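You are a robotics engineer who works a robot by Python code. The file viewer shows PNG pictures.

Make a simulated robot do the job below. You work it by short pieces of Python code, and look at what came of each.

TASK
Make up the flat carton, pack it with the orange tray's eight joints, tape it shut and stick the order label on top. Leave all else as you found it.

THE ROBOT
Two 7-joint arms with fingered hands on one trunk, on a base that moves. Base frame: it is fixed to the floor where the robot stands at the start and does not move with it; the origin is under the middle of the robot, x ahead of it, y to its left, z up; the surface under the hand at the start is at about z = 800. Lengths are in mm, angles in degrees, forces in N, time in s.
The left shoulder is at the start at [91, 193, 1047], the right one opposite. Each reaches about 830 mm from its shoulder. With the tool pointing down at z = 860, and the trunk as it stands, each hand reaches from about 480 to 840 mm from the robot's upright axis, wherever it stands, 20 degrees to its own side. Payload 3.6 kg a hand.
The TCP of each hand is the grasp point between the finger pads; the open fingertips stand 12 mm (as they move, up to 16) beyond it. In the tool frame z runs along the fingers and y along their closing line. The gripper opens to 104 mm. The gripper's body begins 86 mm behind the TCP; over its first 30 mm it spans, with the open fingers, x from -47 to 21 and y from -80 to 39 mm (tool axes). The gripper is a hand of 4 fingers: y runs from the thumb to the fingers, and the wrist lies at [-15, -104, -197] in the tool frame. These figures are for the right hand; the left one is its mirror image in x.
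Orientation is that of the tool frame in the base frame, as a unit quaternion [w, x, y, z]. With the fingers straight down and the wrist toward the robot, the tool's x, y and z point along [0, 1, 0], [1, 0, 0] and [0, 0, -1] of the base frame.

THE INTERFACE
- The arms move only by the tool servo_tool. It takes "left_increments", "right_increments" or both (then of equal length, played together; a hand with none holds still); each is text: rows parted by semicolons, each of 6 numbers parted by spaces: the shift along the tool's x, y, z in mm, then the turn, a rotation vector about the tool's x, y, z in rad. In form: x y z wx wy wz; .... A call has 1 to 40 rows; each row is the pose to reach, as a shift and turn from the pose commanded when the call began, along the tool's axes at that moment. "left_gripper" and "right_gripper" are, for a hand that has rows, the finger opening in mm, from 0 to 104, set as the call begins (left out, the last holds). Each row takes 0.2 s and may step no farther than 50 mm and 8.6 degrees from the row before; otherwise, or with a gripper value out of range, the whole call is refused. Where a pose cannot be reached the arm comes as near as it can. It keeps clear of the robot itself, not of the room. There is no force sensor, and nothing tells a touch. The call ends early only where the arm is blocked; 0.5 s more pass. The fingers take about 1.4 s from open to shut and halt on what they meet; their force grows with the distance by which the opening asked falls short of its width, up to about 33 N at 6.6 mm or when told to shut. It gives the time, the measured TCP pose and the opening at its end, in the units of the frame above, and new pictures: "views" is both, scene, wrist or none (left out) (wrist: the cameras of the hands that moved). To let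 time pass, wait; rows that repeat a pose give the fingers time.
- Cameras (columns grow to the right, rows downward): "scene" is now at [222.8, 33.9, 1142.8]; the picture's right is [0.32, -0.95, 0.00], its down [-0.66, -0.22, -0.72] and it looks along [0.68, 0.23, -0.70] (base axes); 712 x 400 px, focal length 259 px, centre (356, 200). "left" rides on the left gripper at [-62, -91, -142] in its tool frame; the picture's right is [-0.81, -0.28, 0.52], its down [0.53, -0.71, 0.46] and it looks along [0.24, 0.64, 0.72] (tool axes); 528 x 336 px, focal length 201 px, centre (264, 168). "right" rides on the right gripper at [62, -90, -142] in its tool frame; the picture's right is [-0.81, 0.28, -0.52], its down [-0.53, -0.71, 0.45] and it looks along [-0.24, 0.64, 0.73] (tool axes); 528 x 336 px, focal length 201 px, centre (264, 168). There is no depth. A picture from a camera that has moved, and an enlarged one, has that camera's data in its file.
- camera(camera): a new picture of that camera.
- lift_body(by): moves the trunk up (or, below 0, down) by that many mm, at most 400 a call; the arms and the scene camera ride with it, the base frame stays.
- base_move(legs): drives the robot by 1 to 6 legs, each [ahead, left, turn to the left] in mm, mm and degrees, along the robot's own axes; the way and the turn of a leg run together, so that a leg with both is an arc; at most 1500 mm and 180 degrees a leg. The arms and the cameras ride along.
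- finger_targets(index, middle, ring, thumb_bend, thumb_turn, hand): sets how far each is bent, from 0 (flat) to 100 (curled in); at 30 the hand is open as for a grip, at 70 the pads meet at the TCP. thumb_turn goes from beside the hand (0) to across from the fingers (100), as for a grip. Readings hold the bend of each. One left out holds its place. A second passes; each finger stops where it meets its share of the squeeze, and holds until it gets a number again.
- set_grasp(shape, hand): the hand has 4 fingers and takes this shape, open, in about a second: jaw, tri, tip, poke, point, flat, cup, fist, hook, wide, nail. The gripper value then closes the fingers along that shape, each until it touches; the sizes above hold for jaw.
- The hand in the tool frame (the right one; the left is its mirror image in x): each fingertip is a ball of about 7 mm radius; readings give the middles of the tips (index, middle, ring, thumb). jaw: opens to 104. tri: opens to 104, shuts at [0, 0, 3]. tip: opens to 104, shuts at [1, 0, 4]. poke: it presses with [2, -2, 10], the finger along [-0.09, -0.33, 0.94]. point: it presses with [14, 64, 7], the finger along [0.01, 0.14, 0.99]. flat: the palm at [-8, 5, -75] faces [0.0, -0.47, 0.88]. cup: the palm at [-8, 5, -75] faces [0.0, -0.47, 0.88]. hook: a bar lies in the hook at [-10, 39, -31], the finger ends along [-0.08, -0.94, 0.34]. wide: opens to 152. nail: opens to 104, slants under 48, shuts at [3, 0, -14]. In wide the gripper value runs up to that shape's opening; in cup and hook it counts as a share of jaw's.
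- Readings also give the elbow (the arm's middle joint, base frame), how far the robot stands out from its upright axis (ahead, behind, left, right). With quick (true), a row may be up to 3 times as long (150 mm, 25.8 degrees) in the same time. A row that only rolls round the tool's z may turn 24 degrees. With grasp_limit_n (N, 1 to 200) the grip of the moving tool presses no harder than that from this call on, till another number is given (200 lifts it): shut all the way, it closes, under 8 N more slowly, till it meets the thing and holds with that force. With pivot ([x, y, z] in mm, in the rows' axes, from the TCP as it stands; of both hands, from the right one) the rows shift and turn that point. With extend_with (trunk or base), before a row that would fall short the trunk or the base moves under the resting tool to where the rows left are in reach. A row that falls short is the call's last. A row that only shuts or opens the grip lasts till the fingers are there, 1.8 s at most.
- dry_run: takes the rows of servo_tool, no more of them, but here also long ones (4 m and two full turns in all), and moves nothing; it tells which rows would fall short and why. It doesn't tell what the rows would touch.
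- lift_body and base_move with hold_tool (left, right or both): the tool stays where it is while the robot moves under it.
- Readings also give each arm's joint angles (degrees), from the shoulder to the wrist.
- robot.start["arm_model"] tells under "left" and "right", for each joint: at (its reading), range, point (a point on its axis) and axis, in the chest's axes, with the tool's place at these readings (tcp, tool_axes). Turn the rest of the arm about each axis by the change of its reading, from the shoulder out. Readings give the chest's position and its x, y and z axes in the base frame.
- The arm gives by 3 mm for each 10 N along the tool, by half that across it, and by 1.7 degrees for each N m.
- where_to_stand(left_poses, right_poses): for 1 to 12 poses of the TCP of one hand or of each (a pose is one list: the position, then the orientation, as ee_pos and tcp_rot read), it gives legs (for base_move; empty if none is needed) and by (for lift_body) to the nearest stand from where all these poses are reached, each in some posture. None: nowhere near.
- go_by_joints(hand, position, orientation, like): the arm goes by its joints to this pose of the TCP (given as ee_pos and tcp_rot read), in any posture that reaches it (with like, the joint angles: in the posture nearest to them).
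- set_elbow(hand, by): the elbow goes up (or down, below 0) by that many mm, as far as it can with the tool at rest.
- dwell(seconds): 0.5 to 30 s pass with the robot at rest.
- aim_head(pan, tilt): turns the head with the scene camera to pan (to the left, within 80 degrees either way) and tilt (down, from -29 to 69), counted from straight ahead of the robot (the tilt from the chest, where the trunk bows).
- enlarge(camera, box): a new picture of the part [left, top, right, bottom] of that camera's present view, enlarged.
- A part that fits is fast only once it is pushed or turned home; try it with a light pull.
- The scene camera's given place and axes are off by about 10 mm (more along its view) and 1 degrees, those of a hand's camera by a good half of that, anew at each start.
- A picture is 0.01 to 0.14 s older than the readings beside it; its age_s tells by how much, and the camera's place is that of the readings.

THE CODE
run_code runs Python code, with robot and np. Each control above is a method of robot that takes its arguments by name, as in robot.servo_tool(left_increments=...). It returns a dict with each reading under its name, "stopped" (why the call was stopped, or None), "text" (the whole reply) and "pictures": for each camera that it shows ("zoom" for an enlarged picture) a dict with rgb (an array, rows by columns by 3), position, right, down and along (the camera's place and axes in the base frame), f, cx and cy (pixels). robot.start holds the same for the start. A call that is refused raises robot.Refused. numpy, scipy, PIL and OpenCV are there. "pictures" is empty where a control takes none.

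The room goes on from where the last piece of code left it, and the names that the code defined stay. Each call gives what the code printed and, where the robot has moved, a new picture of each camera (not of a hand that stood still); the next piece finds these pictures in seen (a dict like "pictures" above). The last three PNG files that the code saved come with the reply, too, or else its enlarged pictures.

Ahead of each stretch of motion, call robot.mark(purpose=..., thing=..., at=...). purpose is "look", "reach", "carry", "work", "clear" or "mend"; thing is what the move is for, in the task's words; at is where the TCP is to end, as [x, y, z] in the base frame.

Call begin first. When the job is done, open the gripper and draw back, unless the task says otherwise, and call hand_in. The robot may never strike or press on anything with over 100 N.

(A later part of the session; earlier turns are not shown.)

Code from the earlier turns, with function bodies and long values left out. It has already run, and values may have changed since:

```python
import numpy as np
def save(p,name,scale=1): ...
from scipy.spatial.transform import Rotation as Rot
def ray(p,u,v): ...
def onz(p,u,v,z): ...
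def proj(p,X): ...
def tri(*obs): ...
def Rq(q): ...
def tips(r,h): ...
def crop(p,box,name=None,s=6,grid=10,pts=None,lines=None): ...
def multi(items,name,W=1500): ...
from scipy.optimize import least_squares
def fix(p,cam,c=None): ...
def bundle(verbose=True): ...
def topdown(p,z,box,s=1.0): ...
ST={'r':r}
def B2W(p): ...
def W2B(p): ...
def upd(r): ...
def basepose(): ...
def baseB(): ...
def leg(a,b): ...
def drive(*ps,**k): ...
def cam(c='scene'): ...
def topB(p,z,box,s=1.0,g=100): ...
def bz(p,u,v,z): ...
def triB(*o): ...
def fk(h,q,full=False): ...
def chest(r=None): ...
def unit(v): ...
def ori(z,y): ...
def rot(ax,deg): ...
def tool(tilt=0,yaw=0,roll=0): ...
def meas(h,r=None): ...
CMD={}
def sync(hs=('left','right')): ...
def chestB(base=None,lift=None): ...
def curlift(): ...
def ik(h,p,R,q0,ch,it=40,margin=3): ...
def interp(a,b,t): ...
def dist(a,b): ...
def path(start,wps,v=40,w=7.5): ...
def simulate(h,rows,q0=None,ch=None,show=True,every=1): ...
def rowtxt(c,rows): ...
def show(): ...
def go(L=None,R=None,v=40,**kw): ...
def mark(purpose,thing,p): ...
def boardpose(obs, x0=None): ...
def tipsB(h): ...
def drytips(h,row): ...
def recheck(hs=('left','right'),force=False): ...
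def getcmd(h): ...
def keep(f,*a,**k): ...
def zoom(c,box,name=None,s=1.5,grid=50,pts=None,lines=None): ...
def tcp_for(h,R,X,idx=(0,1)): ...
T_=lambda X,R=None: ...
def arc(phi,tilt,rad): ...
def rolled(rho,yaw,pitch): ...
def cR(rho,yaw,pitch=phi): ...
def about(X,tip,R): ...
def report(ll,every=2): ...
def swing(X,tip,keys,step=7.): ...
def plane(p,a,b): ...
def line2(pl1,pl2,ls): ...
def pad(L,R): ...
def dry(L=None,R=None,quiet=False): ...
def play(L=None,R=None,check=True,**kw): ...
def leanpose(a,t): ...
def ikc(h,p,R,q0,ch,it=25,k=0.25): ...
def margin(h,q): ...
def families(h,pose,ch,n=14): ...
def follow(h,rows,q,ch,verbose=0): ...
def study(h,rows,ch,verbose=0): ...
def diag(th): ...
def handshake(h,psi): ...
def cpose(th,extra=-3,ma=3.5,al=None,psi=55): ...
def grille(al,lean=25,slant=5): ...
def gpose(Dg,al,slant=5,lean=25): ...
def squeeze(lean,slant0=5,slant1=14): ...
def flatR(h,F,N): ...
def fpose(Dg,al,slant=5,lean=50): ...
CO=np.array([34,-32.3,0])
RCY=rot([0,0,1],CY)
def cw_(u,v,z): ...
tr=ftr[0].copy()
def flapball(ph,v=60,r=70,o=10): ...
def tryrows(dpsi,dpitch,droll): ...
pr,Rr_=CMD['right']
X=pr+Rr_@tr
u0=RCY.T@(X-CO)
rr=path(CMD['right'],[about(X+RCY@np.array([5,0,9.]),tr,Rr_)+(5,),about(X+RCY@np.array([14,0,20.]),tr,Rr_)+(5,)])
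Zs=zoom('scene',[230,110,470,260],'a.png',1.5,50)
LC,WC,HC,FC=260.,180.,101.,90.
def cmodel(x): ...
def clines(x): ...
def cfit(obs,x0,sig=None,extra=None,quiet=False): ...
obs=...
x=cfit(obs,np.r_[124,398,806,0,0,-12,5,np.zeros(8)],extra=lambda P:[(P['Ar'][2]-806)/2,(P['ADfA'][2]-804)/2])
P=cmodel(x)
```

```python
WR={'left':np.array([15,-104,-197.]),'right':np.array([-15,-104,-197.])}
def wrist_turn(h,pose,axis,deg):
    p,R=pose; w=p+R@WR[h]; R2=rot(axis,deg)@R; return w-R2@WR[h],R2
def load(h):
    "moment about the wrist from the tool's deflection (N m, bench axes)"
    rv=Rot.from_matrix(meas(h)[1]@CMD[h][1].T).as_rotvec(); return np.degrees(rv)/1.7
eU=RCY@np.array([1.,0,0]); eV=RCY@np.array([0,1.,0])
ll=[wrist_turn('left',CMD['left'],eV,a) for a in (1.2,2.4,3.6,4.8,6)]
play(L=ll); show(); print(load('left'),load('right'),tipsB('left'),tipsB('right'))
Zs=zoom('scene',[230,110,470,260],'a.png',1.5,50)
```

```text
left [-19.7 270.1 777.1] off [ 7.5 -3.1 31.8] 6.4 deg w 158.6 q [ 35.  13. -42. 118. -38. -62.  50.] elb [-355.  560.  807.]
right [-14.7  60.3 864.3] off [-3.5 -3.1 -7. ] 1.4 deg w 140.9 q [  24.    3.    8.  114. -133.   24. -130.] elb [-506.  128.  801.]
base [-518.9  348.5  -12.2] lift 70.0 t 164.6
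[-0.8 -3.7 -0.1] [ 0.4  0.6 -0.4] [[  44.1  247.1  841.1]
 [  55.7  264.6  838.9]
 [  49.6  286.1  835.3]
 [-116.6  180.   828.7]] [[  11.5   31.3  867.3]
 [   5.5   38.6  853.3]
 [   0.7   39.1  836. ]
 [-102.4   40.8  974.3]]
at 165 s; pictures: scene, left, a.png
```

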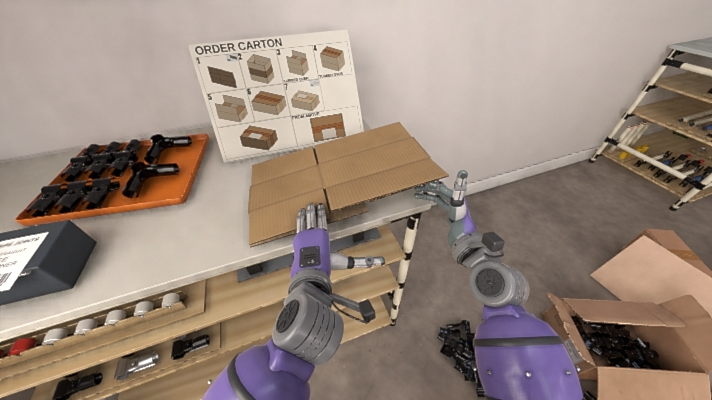

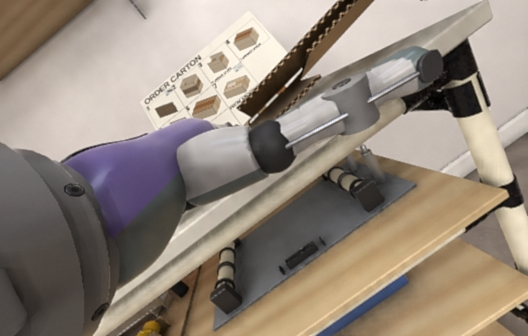

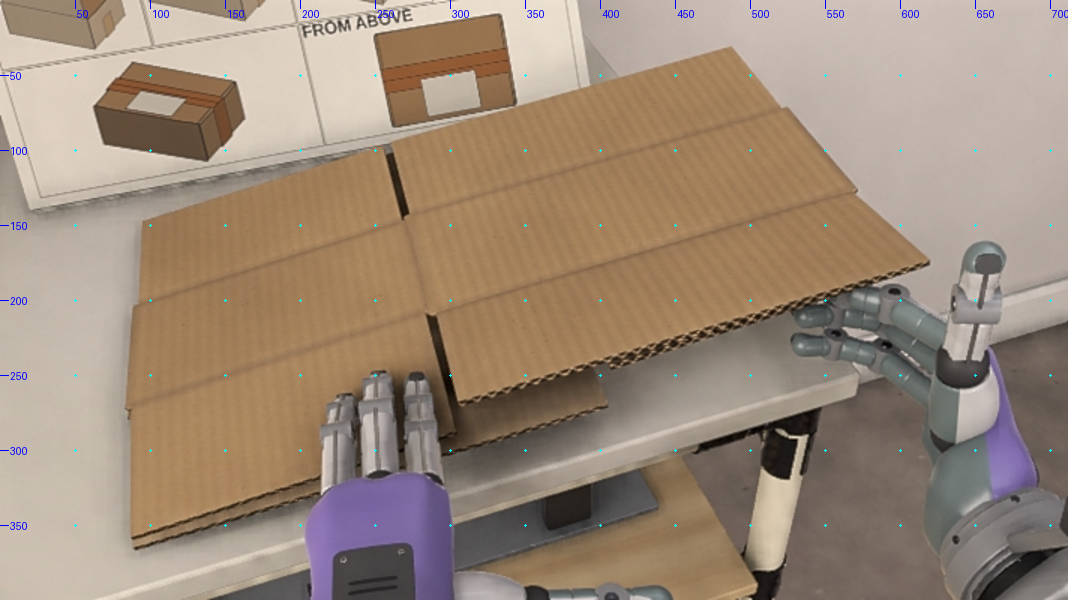

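```python
r=upd(robot.finger_targets(thumb_bend=15,thumb_turn=100,hand='left'))
r=upd(robot.finger_targets(index=30,middle=100,ring=100,hand='right'))
r=upd(robot.dwell(seconds=1.2)); recheck(); show(); print(r['right_fingertips'],r['left_fingertips']); print(tipsB('left'),tipsB('right'),load('left'),load('right'))
Zs=zoom('scene',[230,110,470,260],'a.png',1.5,50)
```

```text
left [-22.  271.8 774.1] off [ 5.2 -1.3 28.8] 6.1 deg w 148.1 q [ 35.  13. -42. 118. -38. -63.  50.] elb [-354.  560.  805.]
right [-12.9  65.8 865.6] off [-1.7  2.5 -5.7] 2.0 deg w 152.0 q [  24.    3.    8.  114. -132.   24. -130.] elb [-502.  124.  801.]
base [-519.   348.6  -12.1] lift 70.0 t 168.4
[[1.4, 58.1, 2.1], [-10.0, -11.7, -52.9], [-24.1, -16.8, -56.2], [108.5, -36.1, -84.2]] [[-8.7, 89.8, -18.0], [10.9, 96.1, -10.7], [29.0, 86.0, -13.8], [-1.4, -71.8, -4.5]]
[[ 41.3 249.6 837.1]
 [ 54.3 266.9 834.3]
 [ 48.  286.8 831.6]
 [-84.1 283.4 739.7]] [[ 22.4  19.6 864.9]
 [-63.1  45.1 856.4]
 [-69.1  47.7 842.5]
 [-99.7  44.  975.9]] [-0.7 -3.5  0. ] [0.8 0.9 0. ]
at 168 s; pictures: scene, right, left, a.png
```

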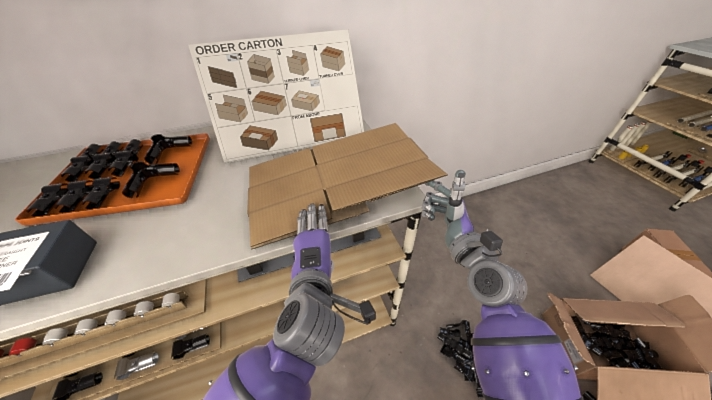

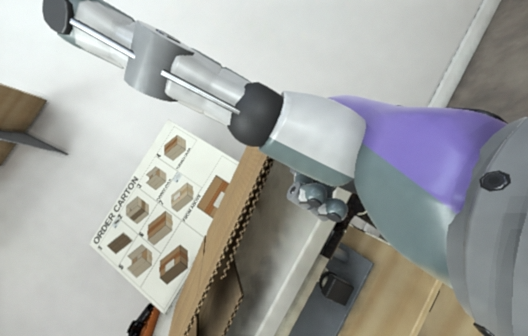

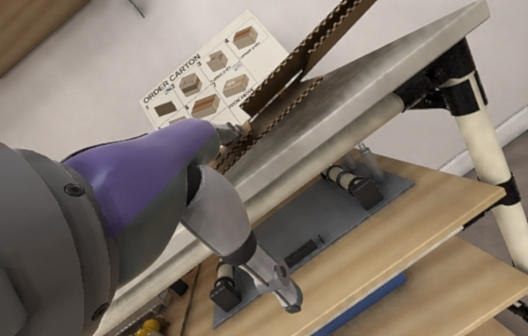

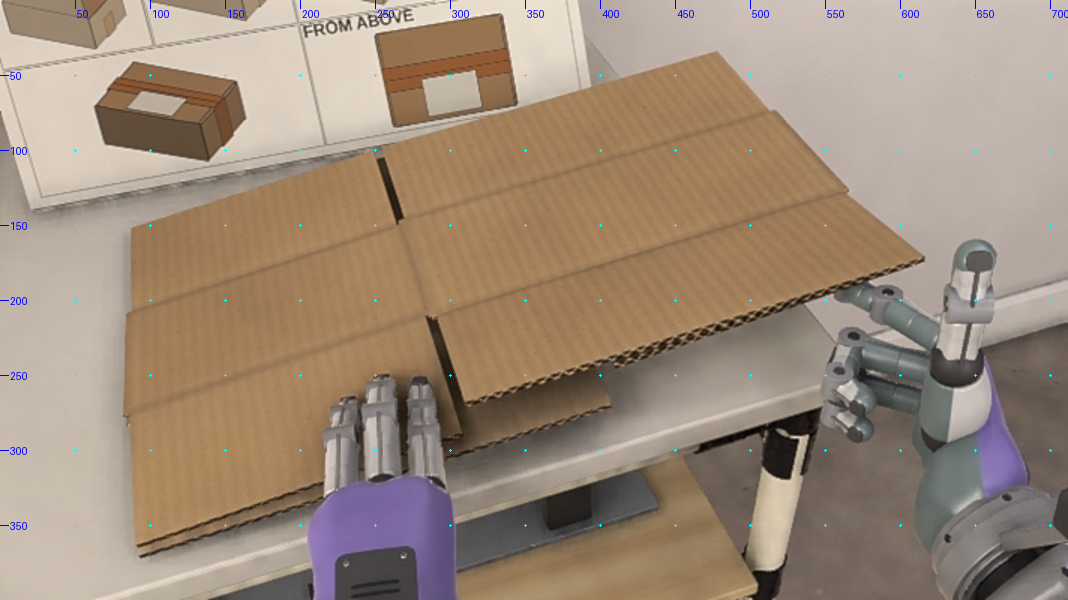

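```python
obs=[(Zs,k,u,v) for k,u,v in [('Af',83,278),('Ar',85,209),('Bf',285,209),('Br',265,148),('Cf',566,127),('Cr',517,74),('CBfC',616,172),('CBfB',311,269),('BAfB',309,290),('BAfA',92,364),('ADfD',407,271),('ADfA',94,371),('DCfD',407,241),('CBrC',477,35),('BArA',88,152),('CBrB',255,98)]]
x=cfit(obs,x,extra=lambda P:[(P['Ar'][2]-806)/2,(P['ADfA'][2]-804)/2])
P=cmodel(x); print({k:P[k].round(0).tolist() for k in ['Af','Bf','Cf','Df','ADfD','CBfB','BAfB','DCfC','DCfD']})
tr=np.array([6,58,3.]); X=CMD['right'][0]+CMD['right'][1]@tr; print(X)
def under(P,w,s,r,fr='f'):
    "point on flap w at distance s from its first corner and r from the crease"
    a0,b0,a1=P[w+fr+w[0]+'0'],P[w+fr+w[1]+'0'],P[w+fr+w[0]]
    return a0+unit(b0-a0)*s+unit(a1-a0)*r
for s in (60,120,170,200,225): print(s,under(P,'CB',s,75))
```

```text
pos [108.4 404.2 812. ] rot [-6.4  3.7 -3.8] theta 2.8 front [-10.  10.  -7.   7.] rear [-0.  0. -3. -3.] res mm 2.5
{'Af': [108.0, 404.0, 812.0], 'Bf': [98.0, 227.0, 841.0], 'Cf': [82.0, -31.0, 871.0], 'Df': [92.0, 146.0, 842.0], 'ADfD': [3.0, 154.0, 831.0], 'CBfB': [9.0, 231.0, 857.0], 'BAfB': [8.0, 235.0, 836.0], 'DCfC': [-5.0, -19.0, 891.0], 'DCfD': [5.0, 152.0, 863.0]}
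[ 24.7  17.7 877.3]
60 [ 12.1  38.2 876.8]
120 [ 15.8  97.7 870. ]
170 [ 18.9 147.3 864.3]
200 [ 20.8 177.  860.9]
225 [ 22.3 201.8 858. ]
at 168 s; pictures: none, as the robot has not moved
```

```python
import inspect
show()
ps=cam('scene'); pl=cam('left'); pr=cam('right')
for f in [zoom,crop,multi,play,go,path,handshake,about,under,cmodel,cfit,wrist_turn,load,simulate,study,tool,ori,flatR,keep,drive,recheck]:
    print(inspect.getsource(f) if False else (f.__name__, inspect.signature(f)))
z1=zoom('scene',[200,120,560,322],'z1.png')
save(pl['rgb'],'l.png') if False else None
```

```text
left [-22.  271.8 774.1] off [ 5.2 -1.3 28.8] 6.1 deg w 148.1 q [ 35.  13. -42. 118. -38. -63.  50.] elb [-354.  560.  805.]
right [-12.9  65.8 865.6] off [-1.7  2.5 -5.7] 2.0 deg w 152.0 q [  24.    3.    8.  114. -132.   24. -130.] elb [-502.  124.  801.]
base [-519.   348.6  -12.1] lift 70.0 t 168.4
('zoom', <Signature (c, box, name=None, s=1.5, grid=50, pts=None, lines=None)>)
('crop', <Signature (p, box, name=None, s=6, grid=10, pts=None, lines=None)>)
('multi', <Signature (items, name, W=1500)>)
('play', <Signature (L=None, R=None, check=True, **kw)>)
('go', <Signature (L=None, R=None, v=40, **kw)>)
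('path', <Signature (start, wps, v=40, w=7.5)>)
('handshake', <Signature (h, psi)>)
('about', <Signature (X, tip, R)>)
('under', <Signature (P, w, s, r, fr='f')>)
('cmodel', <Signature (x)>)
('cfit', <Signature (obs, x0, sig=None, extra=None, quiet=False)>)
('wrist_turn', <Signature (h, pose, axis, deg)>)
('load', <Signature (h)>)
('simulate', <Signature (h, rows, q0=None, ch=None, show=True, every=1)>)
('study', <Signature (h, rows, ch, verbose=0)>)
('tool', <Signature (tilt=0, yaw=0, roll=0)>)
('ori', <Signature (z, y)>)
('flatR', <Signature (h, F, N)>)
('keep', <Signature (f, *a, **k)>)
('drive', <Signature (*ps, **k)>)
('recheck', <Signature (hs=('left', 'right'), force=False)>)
at 168 s; pictures: z1.png
```

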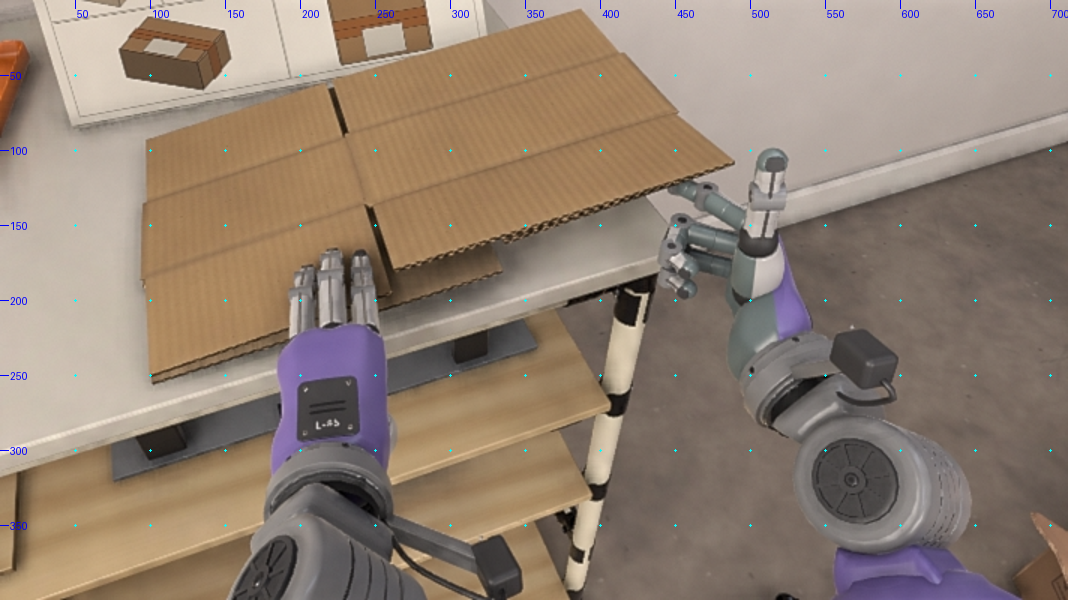

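```python
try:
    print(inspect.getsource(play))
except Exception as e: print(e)
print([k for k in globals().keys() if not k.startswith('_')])
print(np.round(x,1))
P=cmodel(x); print({k:np.round(v) for k,v in P.items()})
print(CMD)
print(handshake('right',47), RCY)
print(tipsB('left'),tipsB('right'))
crop(pl,[0,0,528,336],'l.png',s=2,grid=50); crop(pr,[0,0,528,336],'r.png',s=2,grid=50); crop(ps,[0,0,712,400],'s.png',s=2,grid=50)
```

```text
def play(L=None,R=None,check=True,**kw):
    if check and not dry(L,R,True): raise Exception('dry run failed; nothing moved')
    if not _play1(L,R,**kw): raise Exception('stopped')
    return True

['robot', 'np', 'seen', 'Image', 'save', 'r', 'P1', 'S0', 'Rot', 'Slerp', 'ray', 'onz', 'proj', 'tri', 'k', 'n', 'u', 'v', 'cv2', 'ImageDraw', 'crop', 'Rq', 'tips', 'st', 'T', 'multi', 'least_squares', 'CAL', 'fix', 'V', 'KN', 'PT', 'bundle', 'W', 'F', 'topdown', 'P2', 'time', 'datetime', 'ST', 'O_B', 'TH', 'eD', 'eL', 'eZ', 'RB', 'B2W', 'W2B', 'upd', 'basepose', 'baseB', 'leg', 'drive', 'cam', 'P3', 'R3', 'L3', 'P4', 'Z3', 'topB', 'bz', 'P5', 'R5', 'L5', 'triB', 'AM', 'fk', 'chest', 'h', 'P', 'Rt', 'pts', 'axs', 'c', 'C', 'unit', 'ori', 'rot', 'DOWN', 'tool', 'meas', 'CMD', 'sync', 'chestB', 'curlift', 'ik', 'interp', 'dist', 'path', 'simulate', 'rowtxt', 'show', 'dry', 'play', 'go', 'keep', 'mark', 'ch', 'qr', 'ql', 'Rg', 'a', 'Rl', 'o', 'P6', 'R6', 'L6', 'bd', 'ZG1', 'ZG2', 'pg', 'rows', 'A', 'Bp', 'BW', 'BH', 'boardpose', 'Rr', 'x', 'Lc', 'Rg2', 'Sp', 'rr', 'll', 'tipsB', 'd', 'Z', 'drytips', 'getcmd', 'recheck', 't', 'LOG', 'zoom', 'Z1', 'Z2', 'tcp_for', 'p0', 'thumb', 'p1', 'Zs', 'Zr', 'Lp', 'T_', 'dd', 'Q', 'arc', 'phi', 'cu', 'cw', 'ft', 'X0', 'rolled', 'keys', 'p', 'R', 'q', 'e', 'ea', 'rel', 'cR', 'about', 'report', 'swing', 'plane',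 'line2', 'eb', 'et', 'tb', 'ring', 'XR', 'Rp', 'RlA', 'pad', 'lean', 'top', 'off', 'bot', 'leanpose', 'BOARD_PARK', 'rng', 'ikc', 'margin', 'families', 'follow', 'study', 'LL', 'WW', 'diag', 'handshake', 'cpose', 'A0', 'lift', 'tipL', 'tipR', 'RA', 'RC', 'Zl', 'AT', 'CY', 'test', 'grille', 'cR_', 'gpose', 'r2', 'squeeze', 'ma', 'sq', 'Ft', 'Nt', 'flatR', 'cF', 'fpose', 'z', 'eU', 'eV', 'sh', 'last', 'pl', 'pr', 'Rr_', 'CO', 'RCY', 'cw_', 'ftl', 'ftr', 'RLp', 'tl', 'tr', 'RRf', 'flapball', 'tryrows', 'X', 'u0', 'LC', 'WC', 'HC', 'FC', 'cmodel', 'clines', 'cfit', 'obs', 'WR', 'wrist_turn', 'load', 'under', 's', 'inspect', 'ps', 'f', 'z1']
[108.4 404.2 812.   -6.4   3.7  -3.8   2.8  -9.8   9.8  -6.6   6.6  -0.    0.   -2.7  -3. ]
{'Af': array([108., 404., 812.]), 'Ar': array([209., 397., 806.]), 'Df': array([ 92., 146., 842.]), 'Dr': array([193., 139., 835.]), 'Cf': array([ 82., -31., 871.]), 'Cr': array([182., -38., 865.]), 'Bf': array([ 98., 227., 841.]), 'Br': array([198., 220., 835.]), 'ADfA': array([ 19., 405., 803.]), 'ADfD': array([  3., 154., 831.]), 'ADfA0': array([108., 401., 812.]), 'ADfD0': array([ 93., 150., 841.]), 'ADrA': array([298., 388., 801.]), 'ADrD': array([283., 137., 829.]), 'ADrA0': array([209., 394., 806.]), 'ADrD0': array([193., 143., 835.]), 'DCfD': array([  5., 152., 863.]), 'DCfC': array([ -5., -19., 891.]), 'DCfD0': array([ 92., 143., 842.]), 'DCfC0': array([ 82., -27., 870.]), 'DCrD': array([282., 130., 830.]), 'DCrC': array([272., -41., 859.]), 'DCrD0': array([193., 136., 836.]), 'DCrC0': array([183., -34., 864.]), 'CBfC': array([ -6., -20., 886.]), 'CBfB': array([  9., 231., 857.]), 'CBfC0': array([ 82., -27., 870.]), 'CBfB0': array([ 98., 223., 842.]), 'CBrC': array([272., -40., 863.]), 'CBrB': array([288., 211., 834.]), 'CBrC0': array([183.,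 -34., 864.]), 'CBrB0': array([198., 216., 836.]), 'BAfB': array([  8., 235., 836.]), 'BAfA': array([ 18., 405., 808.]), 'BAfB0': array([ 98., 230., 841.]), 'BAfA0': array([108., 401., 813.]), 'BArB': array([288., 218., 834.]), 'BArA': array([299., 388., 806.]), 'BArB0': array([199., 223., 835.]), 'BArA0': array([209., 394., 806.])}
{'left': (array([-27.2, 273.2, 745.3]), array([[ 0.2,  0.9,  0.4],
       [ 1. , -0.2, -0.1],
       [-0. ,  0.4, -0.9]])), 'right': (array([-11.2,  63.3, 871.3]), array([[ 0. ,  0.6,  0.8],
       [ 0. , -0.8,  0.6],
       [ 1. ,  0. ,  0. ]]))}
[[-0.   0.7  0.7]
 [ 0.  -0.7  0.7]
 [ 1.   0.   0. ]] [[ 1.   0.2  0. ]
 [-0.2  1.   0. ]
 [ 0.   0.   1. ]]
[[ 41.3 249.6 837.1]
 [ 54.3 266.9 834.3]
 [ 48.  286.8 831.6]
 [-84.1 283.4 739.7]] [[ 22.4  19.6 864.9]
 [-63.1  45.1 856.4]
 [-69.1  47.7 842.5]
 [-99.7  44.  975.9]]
at 168 s; pictures: l.png, r.png, s.png
```

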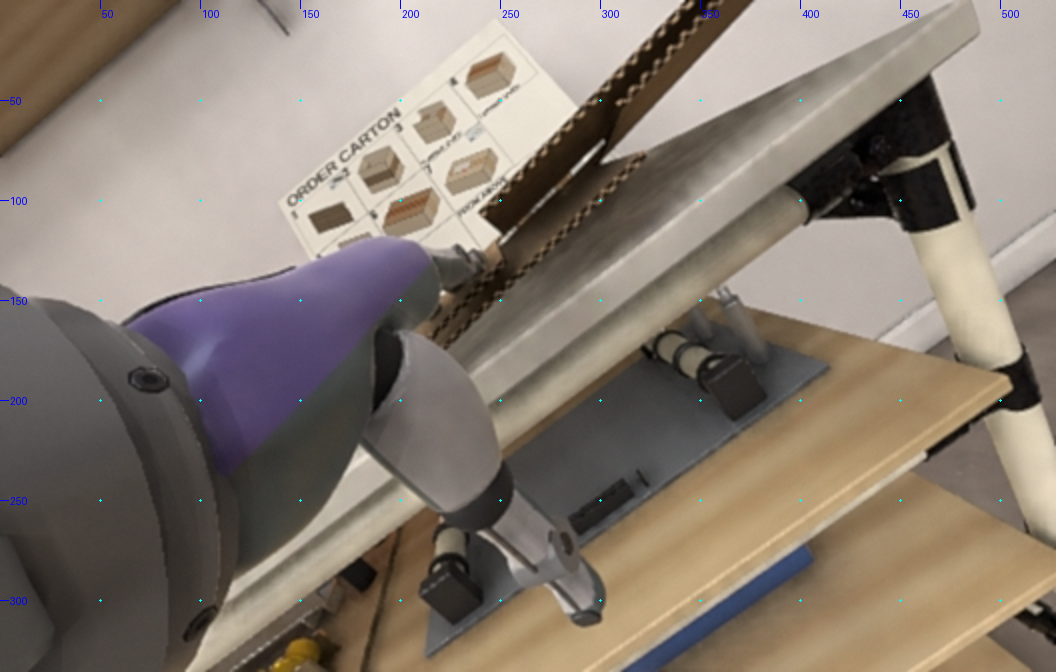

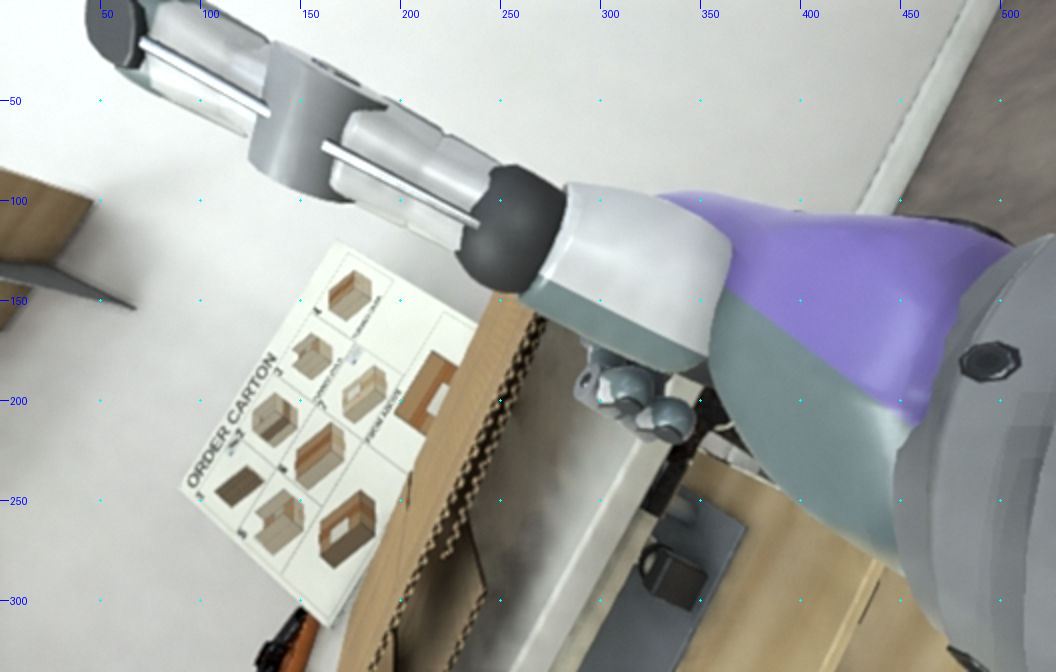

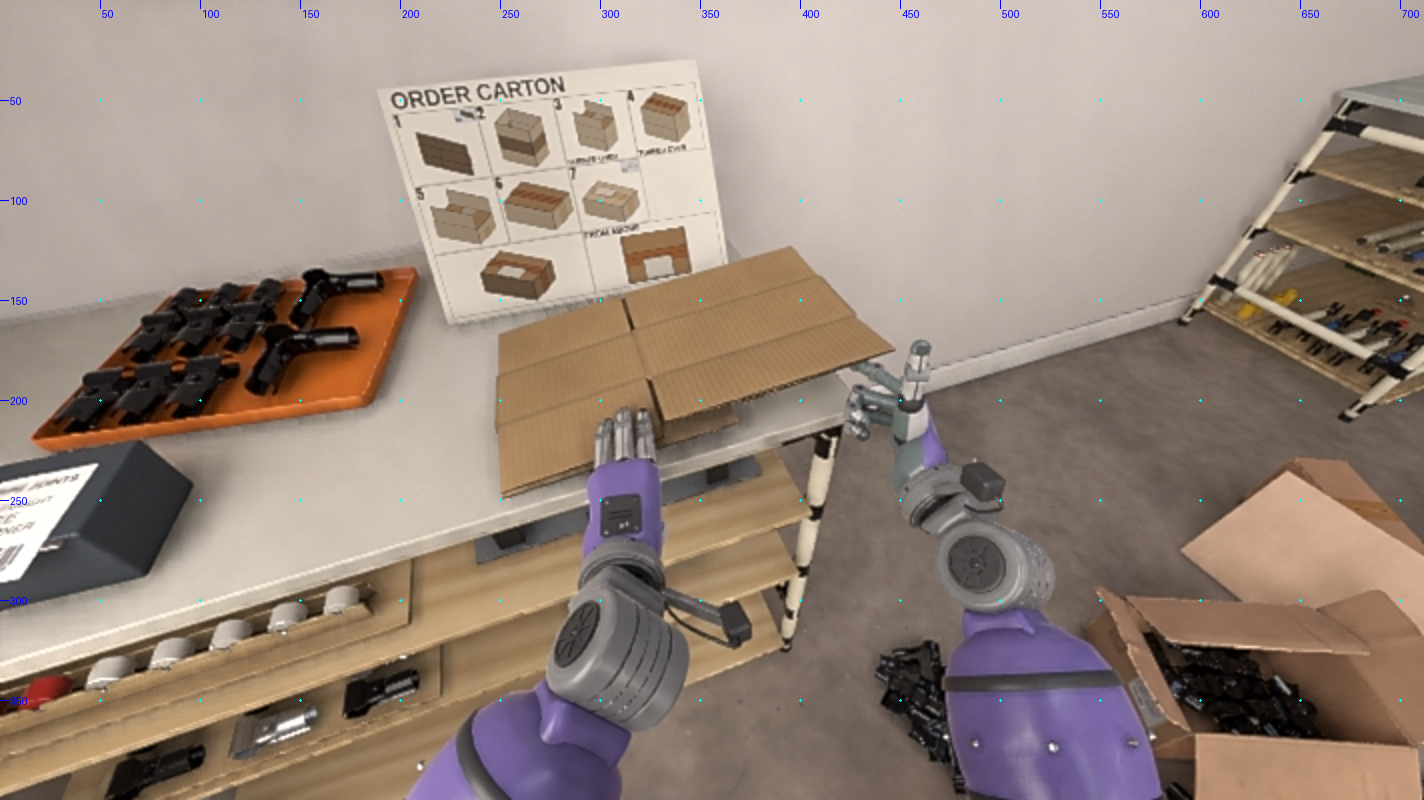

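```python
np.set_printoptions(precision=2,suppress=True,linewidth=150)
print('left cam',W2B(pl['position']), 'right cam',W2B(pr['position']))
print(CMD['right'][0]+CMD['right'][1]@np.array([6,58,3]))
print(np.degrees(np.arctan2(CMD['right'][1][1,2],CMD['right'][1][0,2])))
tr=np.array([6,58,3.]); tr2=np.array([6,84,-9.])
w1=[about([17,100,873],tr,handshake('right',55))]
rows1=path(CMD['right'],w1,v=20,w=5)
o=simulate('right',rows1,every=2)
tipn=rows1[-1][0]+rows1[-1][1]@tr2; print('tip after straightening',tipn)
w2=[about([22,140,870],tr2,handshake('right',62)),about([24,175,866],tr2,handshake('right',64)),about([36,192,858],tr2,handshake('right',64))]
rows2=path(rows1[-1],w2,v=20,w=5)
o=simulate('right',rows2,q0=o[-1][0],every=2)
p,R=rows2[-1]; print('cam',p+R@[62,-90,-142],'flange',p+R@[-15,-95,-150])
print(ST['r'].keys())
```

```text
left cam [-184.05  239.14  845.8 ] right cam [-174.41   58.95  925.44]
[ 24.7   17.68 877.26]
35.199999999999996
0 [-16.  80. 870.] err 0 0 q [  24.    9.    4.  114. -126.   22. -133.] elb [-512.   98.  803.] wr [-235.   33.  855.]
2 [-27. 114. 868.] err 0 0 q [  24.   19.   -3.  113. -112.   19. -137.] elb [-520.   47.  816.] wr [-234.   30.  853.]
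3 [-32. 131. 867.] err 0 0 q [  25.   24.   -7.  113. -103.   18. -142.] elb [-519.   23.  824.] wr [-231.   29.  852.]
tip after straightening [ 31.42  75.26 873.  ]
0 [-37. 150. 866.] err 0 0 q [  25.   24.   -9.  113. -102.   18. -144.] elb [-520.   24.  824.] wr [-232.   40.  851.]
2 [-48. 187. 864.] err 0 0 q [  25.   24.  -13.  114. -101.   19. -146.] elb [-519.   28.  822.] wr [-233.   62.  849.]
4 [-48. 220. 860.] err 0 0 q [  26.   21.  -16.  114. -105.   20. -145.] elb [-513.   45.  816.] wr [-228.   88.  845.]
6 [-36. 237. 852.] err 0 0 q [  27.   18.  -18.  111. -108.   19. -145.] elb [-500.   58.  811.] wr [-216.  106.  837.]
cam [-178.69  148.74  914.  ] flange [-186.69  143.74  837.  ]
dict_keys(['stopped', 'text', 'time_s', 'left_ee_pos', 'left_tcp_rot', 'left_grip_width', 'left_shape', 'left_bend', 'left_fingertips', 'left_joint angles', 'left_elbow', 'right_ee_pos', 'right_tcp_rot', 'right_grip_width', 'right_shape', 'right_bend', 'right_fingertips', 'right_joint angles', 'right_elbow', 'trunk travel left (down, up)', 'robot x, y, heading', 'stands out', 'chest position', 'chest axes', 'head pan, tilt', 'pictures'])
at 168 s; pictures: none, as the robot has not moved
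```

```python
mark('work','flat carton: slide the index into the gap between its flaps',[-35,131,867])
play(R=path(CMD['right'],[about([15,105,874],tr,handshake('right',55))],v=20,w=5))
upd(robot.finger_targets(index=12,hand='right'))
show(); print(tipsB('right')[0], ST['r']['right_fingertips'][0], load('right'), load('left'))
zs=zoom('scene',[260,150,480,274],'z1.png'); zl=zoom('left',[200,0,420,140],'z2.png',s=2)
```

```text
left [-20.83 273.94 770.6 ] off [ 6.38  0.77 25.32] 6.0 deg w 146.9 q [ 35.  13. -42. 118. -38. -63.  50.] elb [-359.  560.  806.]
right [-37.9 134.2 860. ] off [-3.67 -1.61 -8.  ] 2.7 deg w 163.4 q [  24.   27.  -10.  113. -108.   14. -134.] elb [-525.   11.  831.]
base [-518.97  348.61  -12.14] lift 70.0 t 171.0
[ 20.57  78.8  849.98] [-6.3, 80.1, -11.5] [ 1.04  1.15 -0.16] [-0.71 -3.43  0.22]
at 171 s; pictures: scene, right, z1.png, z2.png
```

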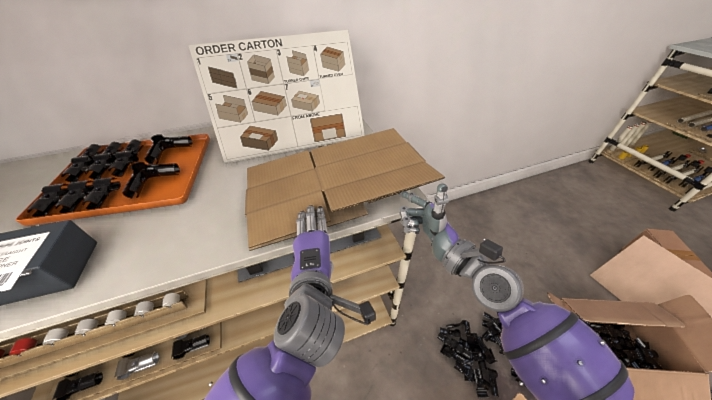

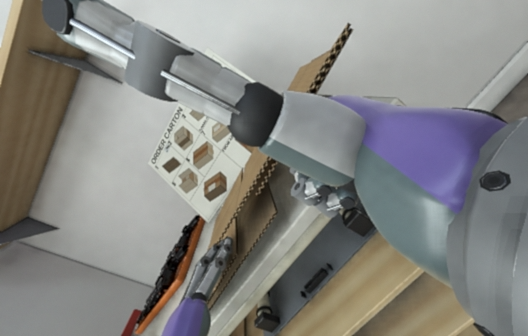

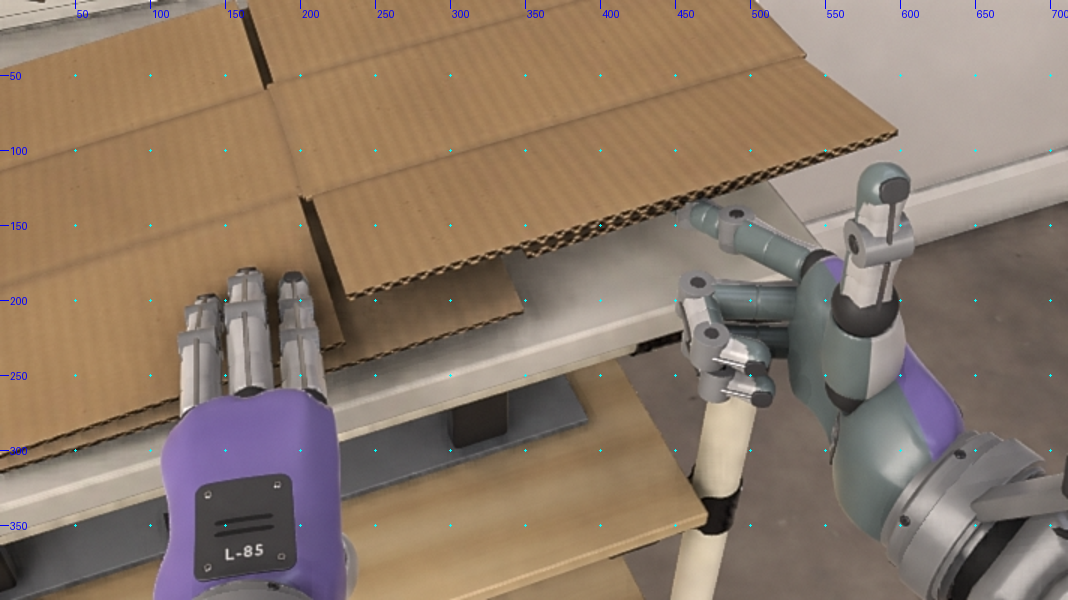

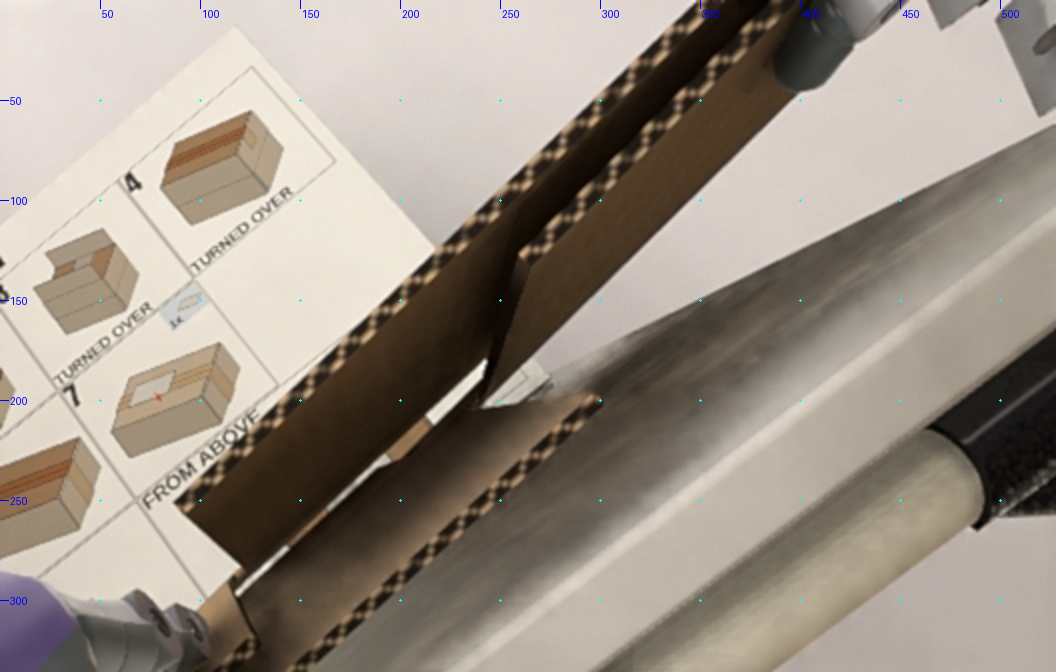

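```python
obs=[(zs,'CBfB',231,197),(zs,'CBfC',598,87),(zs,'ADfD',349,209),(zs,'DCfD',352,169),(zs,'BAfB',230,229),(zs,'Bf',203,131),(zs,'Br',181,57),(zs,'Cf',537,37),(zl,'CBfB',91,253),(zl,'DCfD',262,127),(zl,'ADfD',299,199)]
x=cfit(obs,x,sig=[10]*3+[5]*3+[3]+[10]*8); P=cmodel(x)
print({k:P[k].round(0) for k in ['Af','Bf','Cf','Df','ADfD','DCfD','CBfB','CBfC','BAfB']})
print(ST['r']['left_fingertips'],ST['r']['right_fingertips'],ST['r']['right_bend'],ST['r']['left_bend'])
print(tipsB('right'),tipsB('left'))
```

```text
pos [112.08 406.48 803.6 ] rot [-5.37  4.   -3.9 ] theta 3.8 front [-9. 11. -9.  8.] rear [-0.  0. -3. -3.] res mm 1.8
{'Af': array([112., 406., 804.]), 'Bf': array([101., 229., 833.]), 'Cf': array([ 85., -29., 858.]), 'Df': array([ 95., 148., 829.]), 'ADfD': array([  6., 157., 820.]), 'DCfD': array([  8., 154., 851.]), 'CBfB': array([ 14., 233., 853.]), 'CBfC': array([ -3., -18., 878.]), 'BAfB': array([ 12., 237., 826.])}
[[-7.7, 89.3, -17.6], [12.2, 96.3, -11.1], [30.0, 86.4, -12.5], [-1.4, -71.8, -4.5]] [[-6.3, 80.1, -11.5], [-10.1, -7.3, -56.7], [-24.6, -9.3, -62.6], [108.5, -36.1, -84.2]] [13.0, 100.0, 100.0, 21.0, 1.0] [5.0, 8.0, 11.0, 23.0, 99.0]
[[  20.57   78.8   849.98]
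 [ -76.95   92.44  849.93]
 [ -82.48   89.22  835.51]
 [-112.27   82.94  969.57]] [[ 42.79 253.25 832.8 ]
 [ 55.93 270.9  830.98]
 [ 50.49 290.15 826.92]
 [-83.15 285.1  736.42]]
at 171 s; pictures: none, as the robot has not moved
```

```python
tr2=np.array([6.5,80.5,-11.5]); print(CMD['right'][0]+CMD['right'][1]@tr2)
w2=[about([27,140,872],tr2,handshake('right',62)),about([28,178,870],tr2,handshake('right',64)),about([38,198,866],tr2,handshake('right',64))]
mark('work','flat carton: index into the gap, under the upper long flap',w2[-1][0])
play(R=path(CMD['right'],w2,v=20,w=5))
show(); print(tipsB('right')[0], ST['r']['right_fingertips'][0], load('right'), load('left'))
zs=zoom('scene',[260,150,480,274],'z1.png'); zl=zoom('left',[200,0,420,140],'z2.png',s=2)
```

```text
[ 25.11  80.22 874.5 ]
left [-18.86 277.94 770.1 ] off [ 8.34  4.77 24.82] 6.0 deg w 145.4 q [ 34.  12. -41. 118. -39. -63.  51.] elb [-359.  558.  805.]
right [-31.58 232.97 850.5 ] off [ -2.27 -10.65  -9.  ] 4.6 deg w 168.1 q [  27.   17.  -18.  112. -118.   18. -133.] elb [-502.   62.  811.]
base [-518.97  348.61  -12.14] lift 70.0 t 172.8
[ 39.39 165.41 838.62] [-5.6, 95.3, -25.1] [ 1.47  1.58 -1.67] [-0.84 -3.2   1.14]
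at 173 s; pictures: scene, right, left, z1.png, z2.png
```

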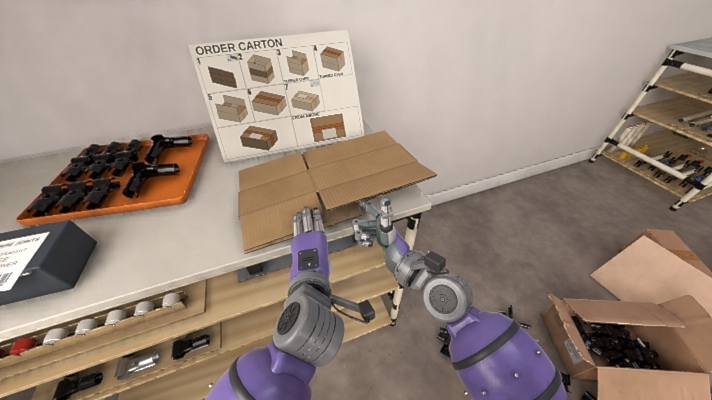

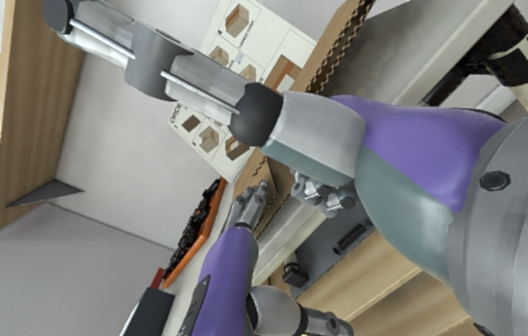

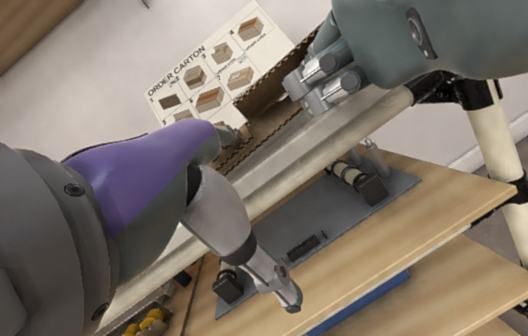

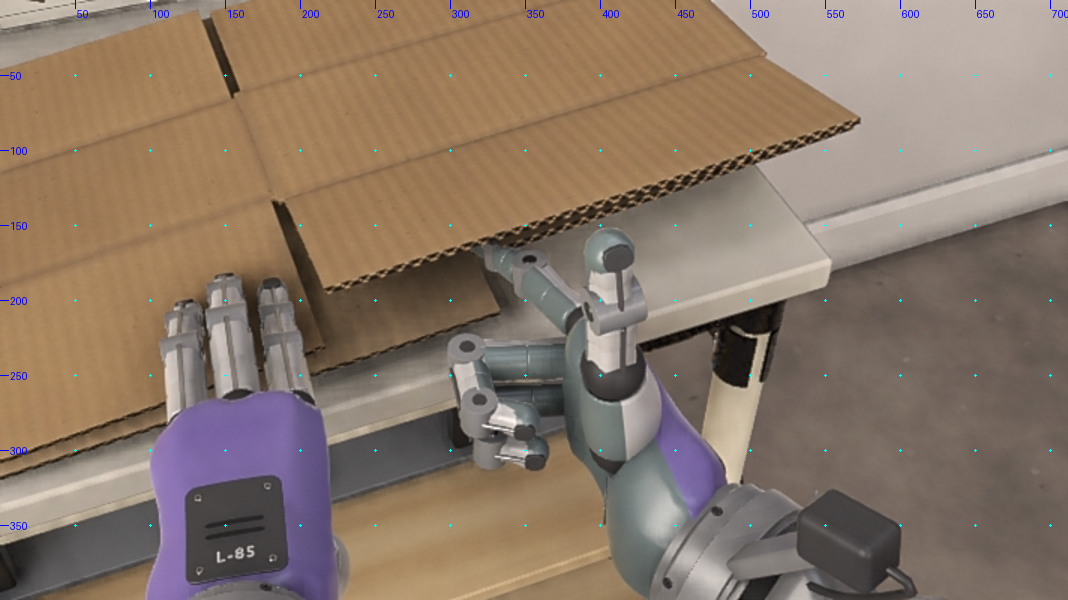

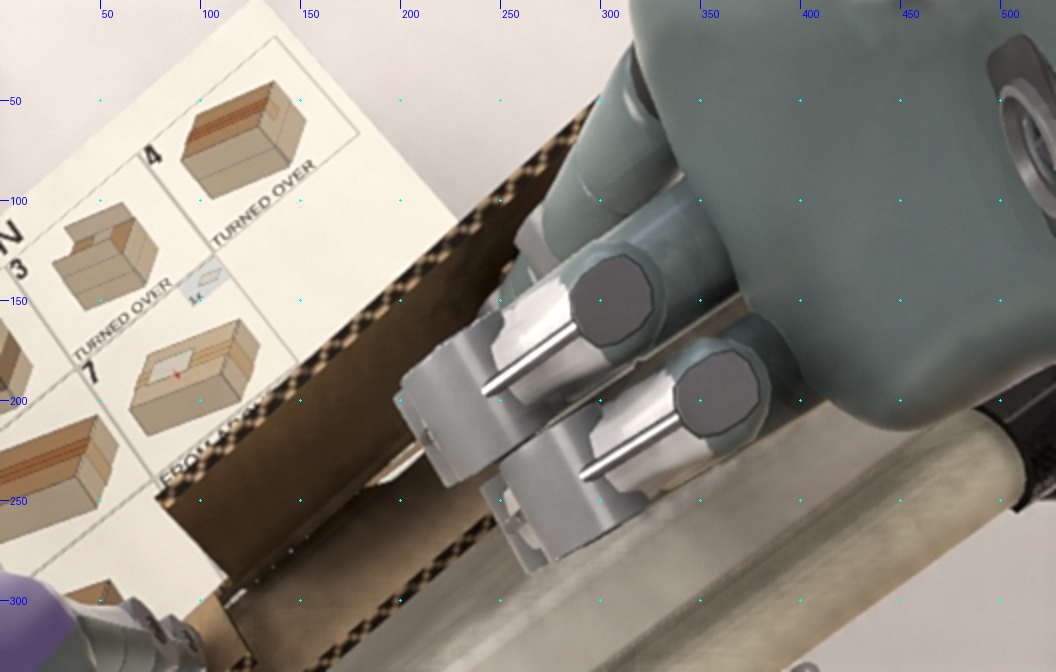

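```python
obs=[(zs,'CBfB',218,193),(zs,'CBfC',573,80),(zs,'ADfD',333,209),(zs,'BAfB',216,232),(zs,'Bf',185,133),(zs,'Br',157,62),(zs,'Cf',510,36),(zl,'CBfB',81,249)]
x=cfit(obs,x,sig=[10]*3+[5]*3+[3]+[10]*8); P=cmodel(x)
print({k:P[k].round(0) for k in ['Af','Bf','Cf','Df','ADfD','DCfD','CBfB','CBfC','BAfB']})
print(tipsB('right'),tipsB('left'))
z3=zoom('scene',[335,185,405,225],'z1.png',lines=clines(x),pts=[B2W(tipsB('right')[0])])
z4=zoom('right',[200,130,340,219],'z2.png',s=2)
```

```text
pos [105.5  420.1  805.72] rot [-3.94  4.48 -0.81] theta 4.5 front [-10.  11. -11.  10.] rear [-0.  0. -3. -3.] res mm 1.0
{'Af': array([106., 420., 806.]), 'Bf': array([105., 242., 832.]), 'Cf': array([102., -17., 850.]), 'Df': array([103., 161., 824.]), 'ADfD': array([ 13., 165., 815.]), 'DCfD': array([ 16., 161., 847.]), 'CBfB': array([ 18., 241., 856.]), 'CBfC': array([ 15., -11., 873.]), 'BAfB': array([ 15., 245., 824.])}
[[ 39.39 165.41 838.62]
 [-65.8  187.29 839.9 ]
 [-71.06 183.74 825.45]
 [-98.86 171.76 959.55]] [[ 45.93 262.   830.25]
 [ 57.64 280.15 828.25]
 [ 52.23 299.44 825.75]
 [-81.71 287.23 736.31]]
at 173 s; pictures: z1.png, z2.png
```

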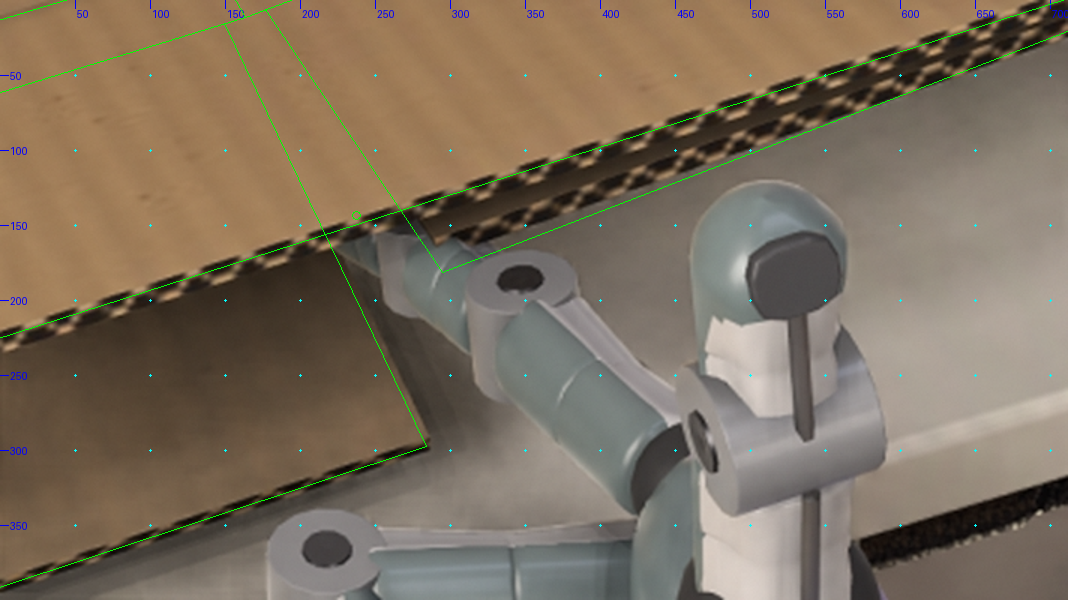

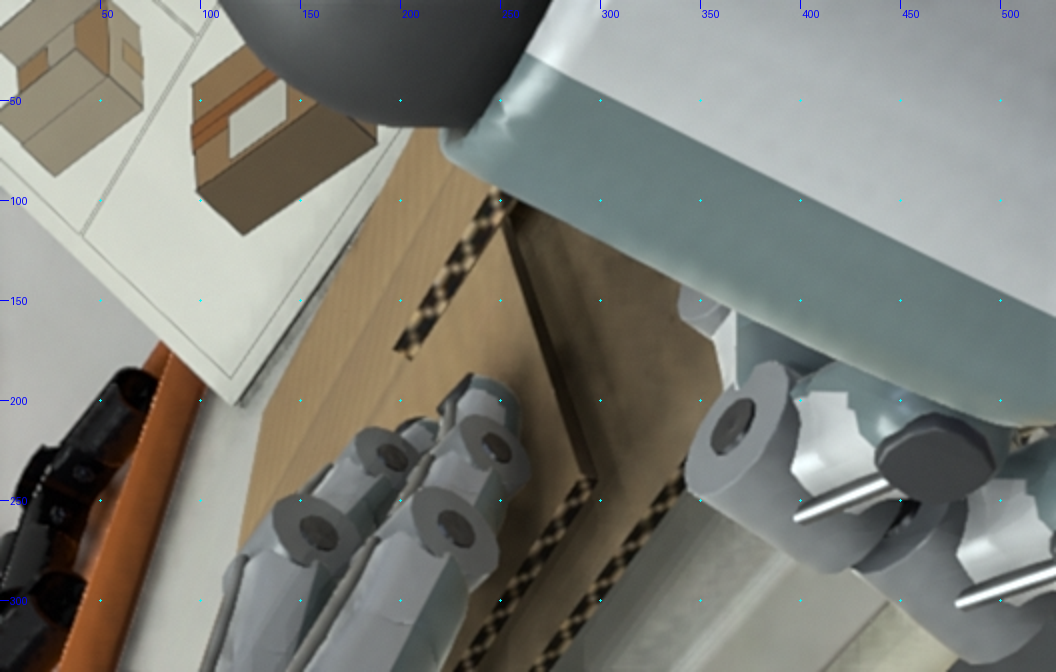

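```python
w2=[about([38,202,857],tr2,handshake('right',64)),about([38,212,855],tr2,handshake('right',63))]
play(R=path(CMD['right'],w2,v=8,w=5))
show(); print(tipsB('right')[0], ST['r']['right_fingertips'][0], load('right'), load('left'))
zs=zoom('scene',[260,150,480,274],'z1.png'); zl=zoom('left',[200,0,420,140],'z2.png',s=2)
```

```text
left [-23.58 275.39 763.1 ] off [ 3.62  2.22 17.82] 4.4 deg w 140.8 q [ 35.  13. -42. 118. -37. -63.  50.] elb [-358.  562.  808.]
right [-28.98 254.96 847.9 ] off [-0.47 -3.84 -0.6 ] 1.3 deg w 159.0 q [  28.   16.  -21.  110. -118.   16. -136.] elb [-493.   69.  810.]
base [-518.97  348.61  -12.14] lift 70.0 t 174.1
[ 38.18 205.84 848.16] [1.7, 82.3, -12.1] [ 0.53  0.34 -0.48] [-0.54 -2.51  0.49]
at 174 s; pictures: scene, right, left, z1.png, z2.png
```

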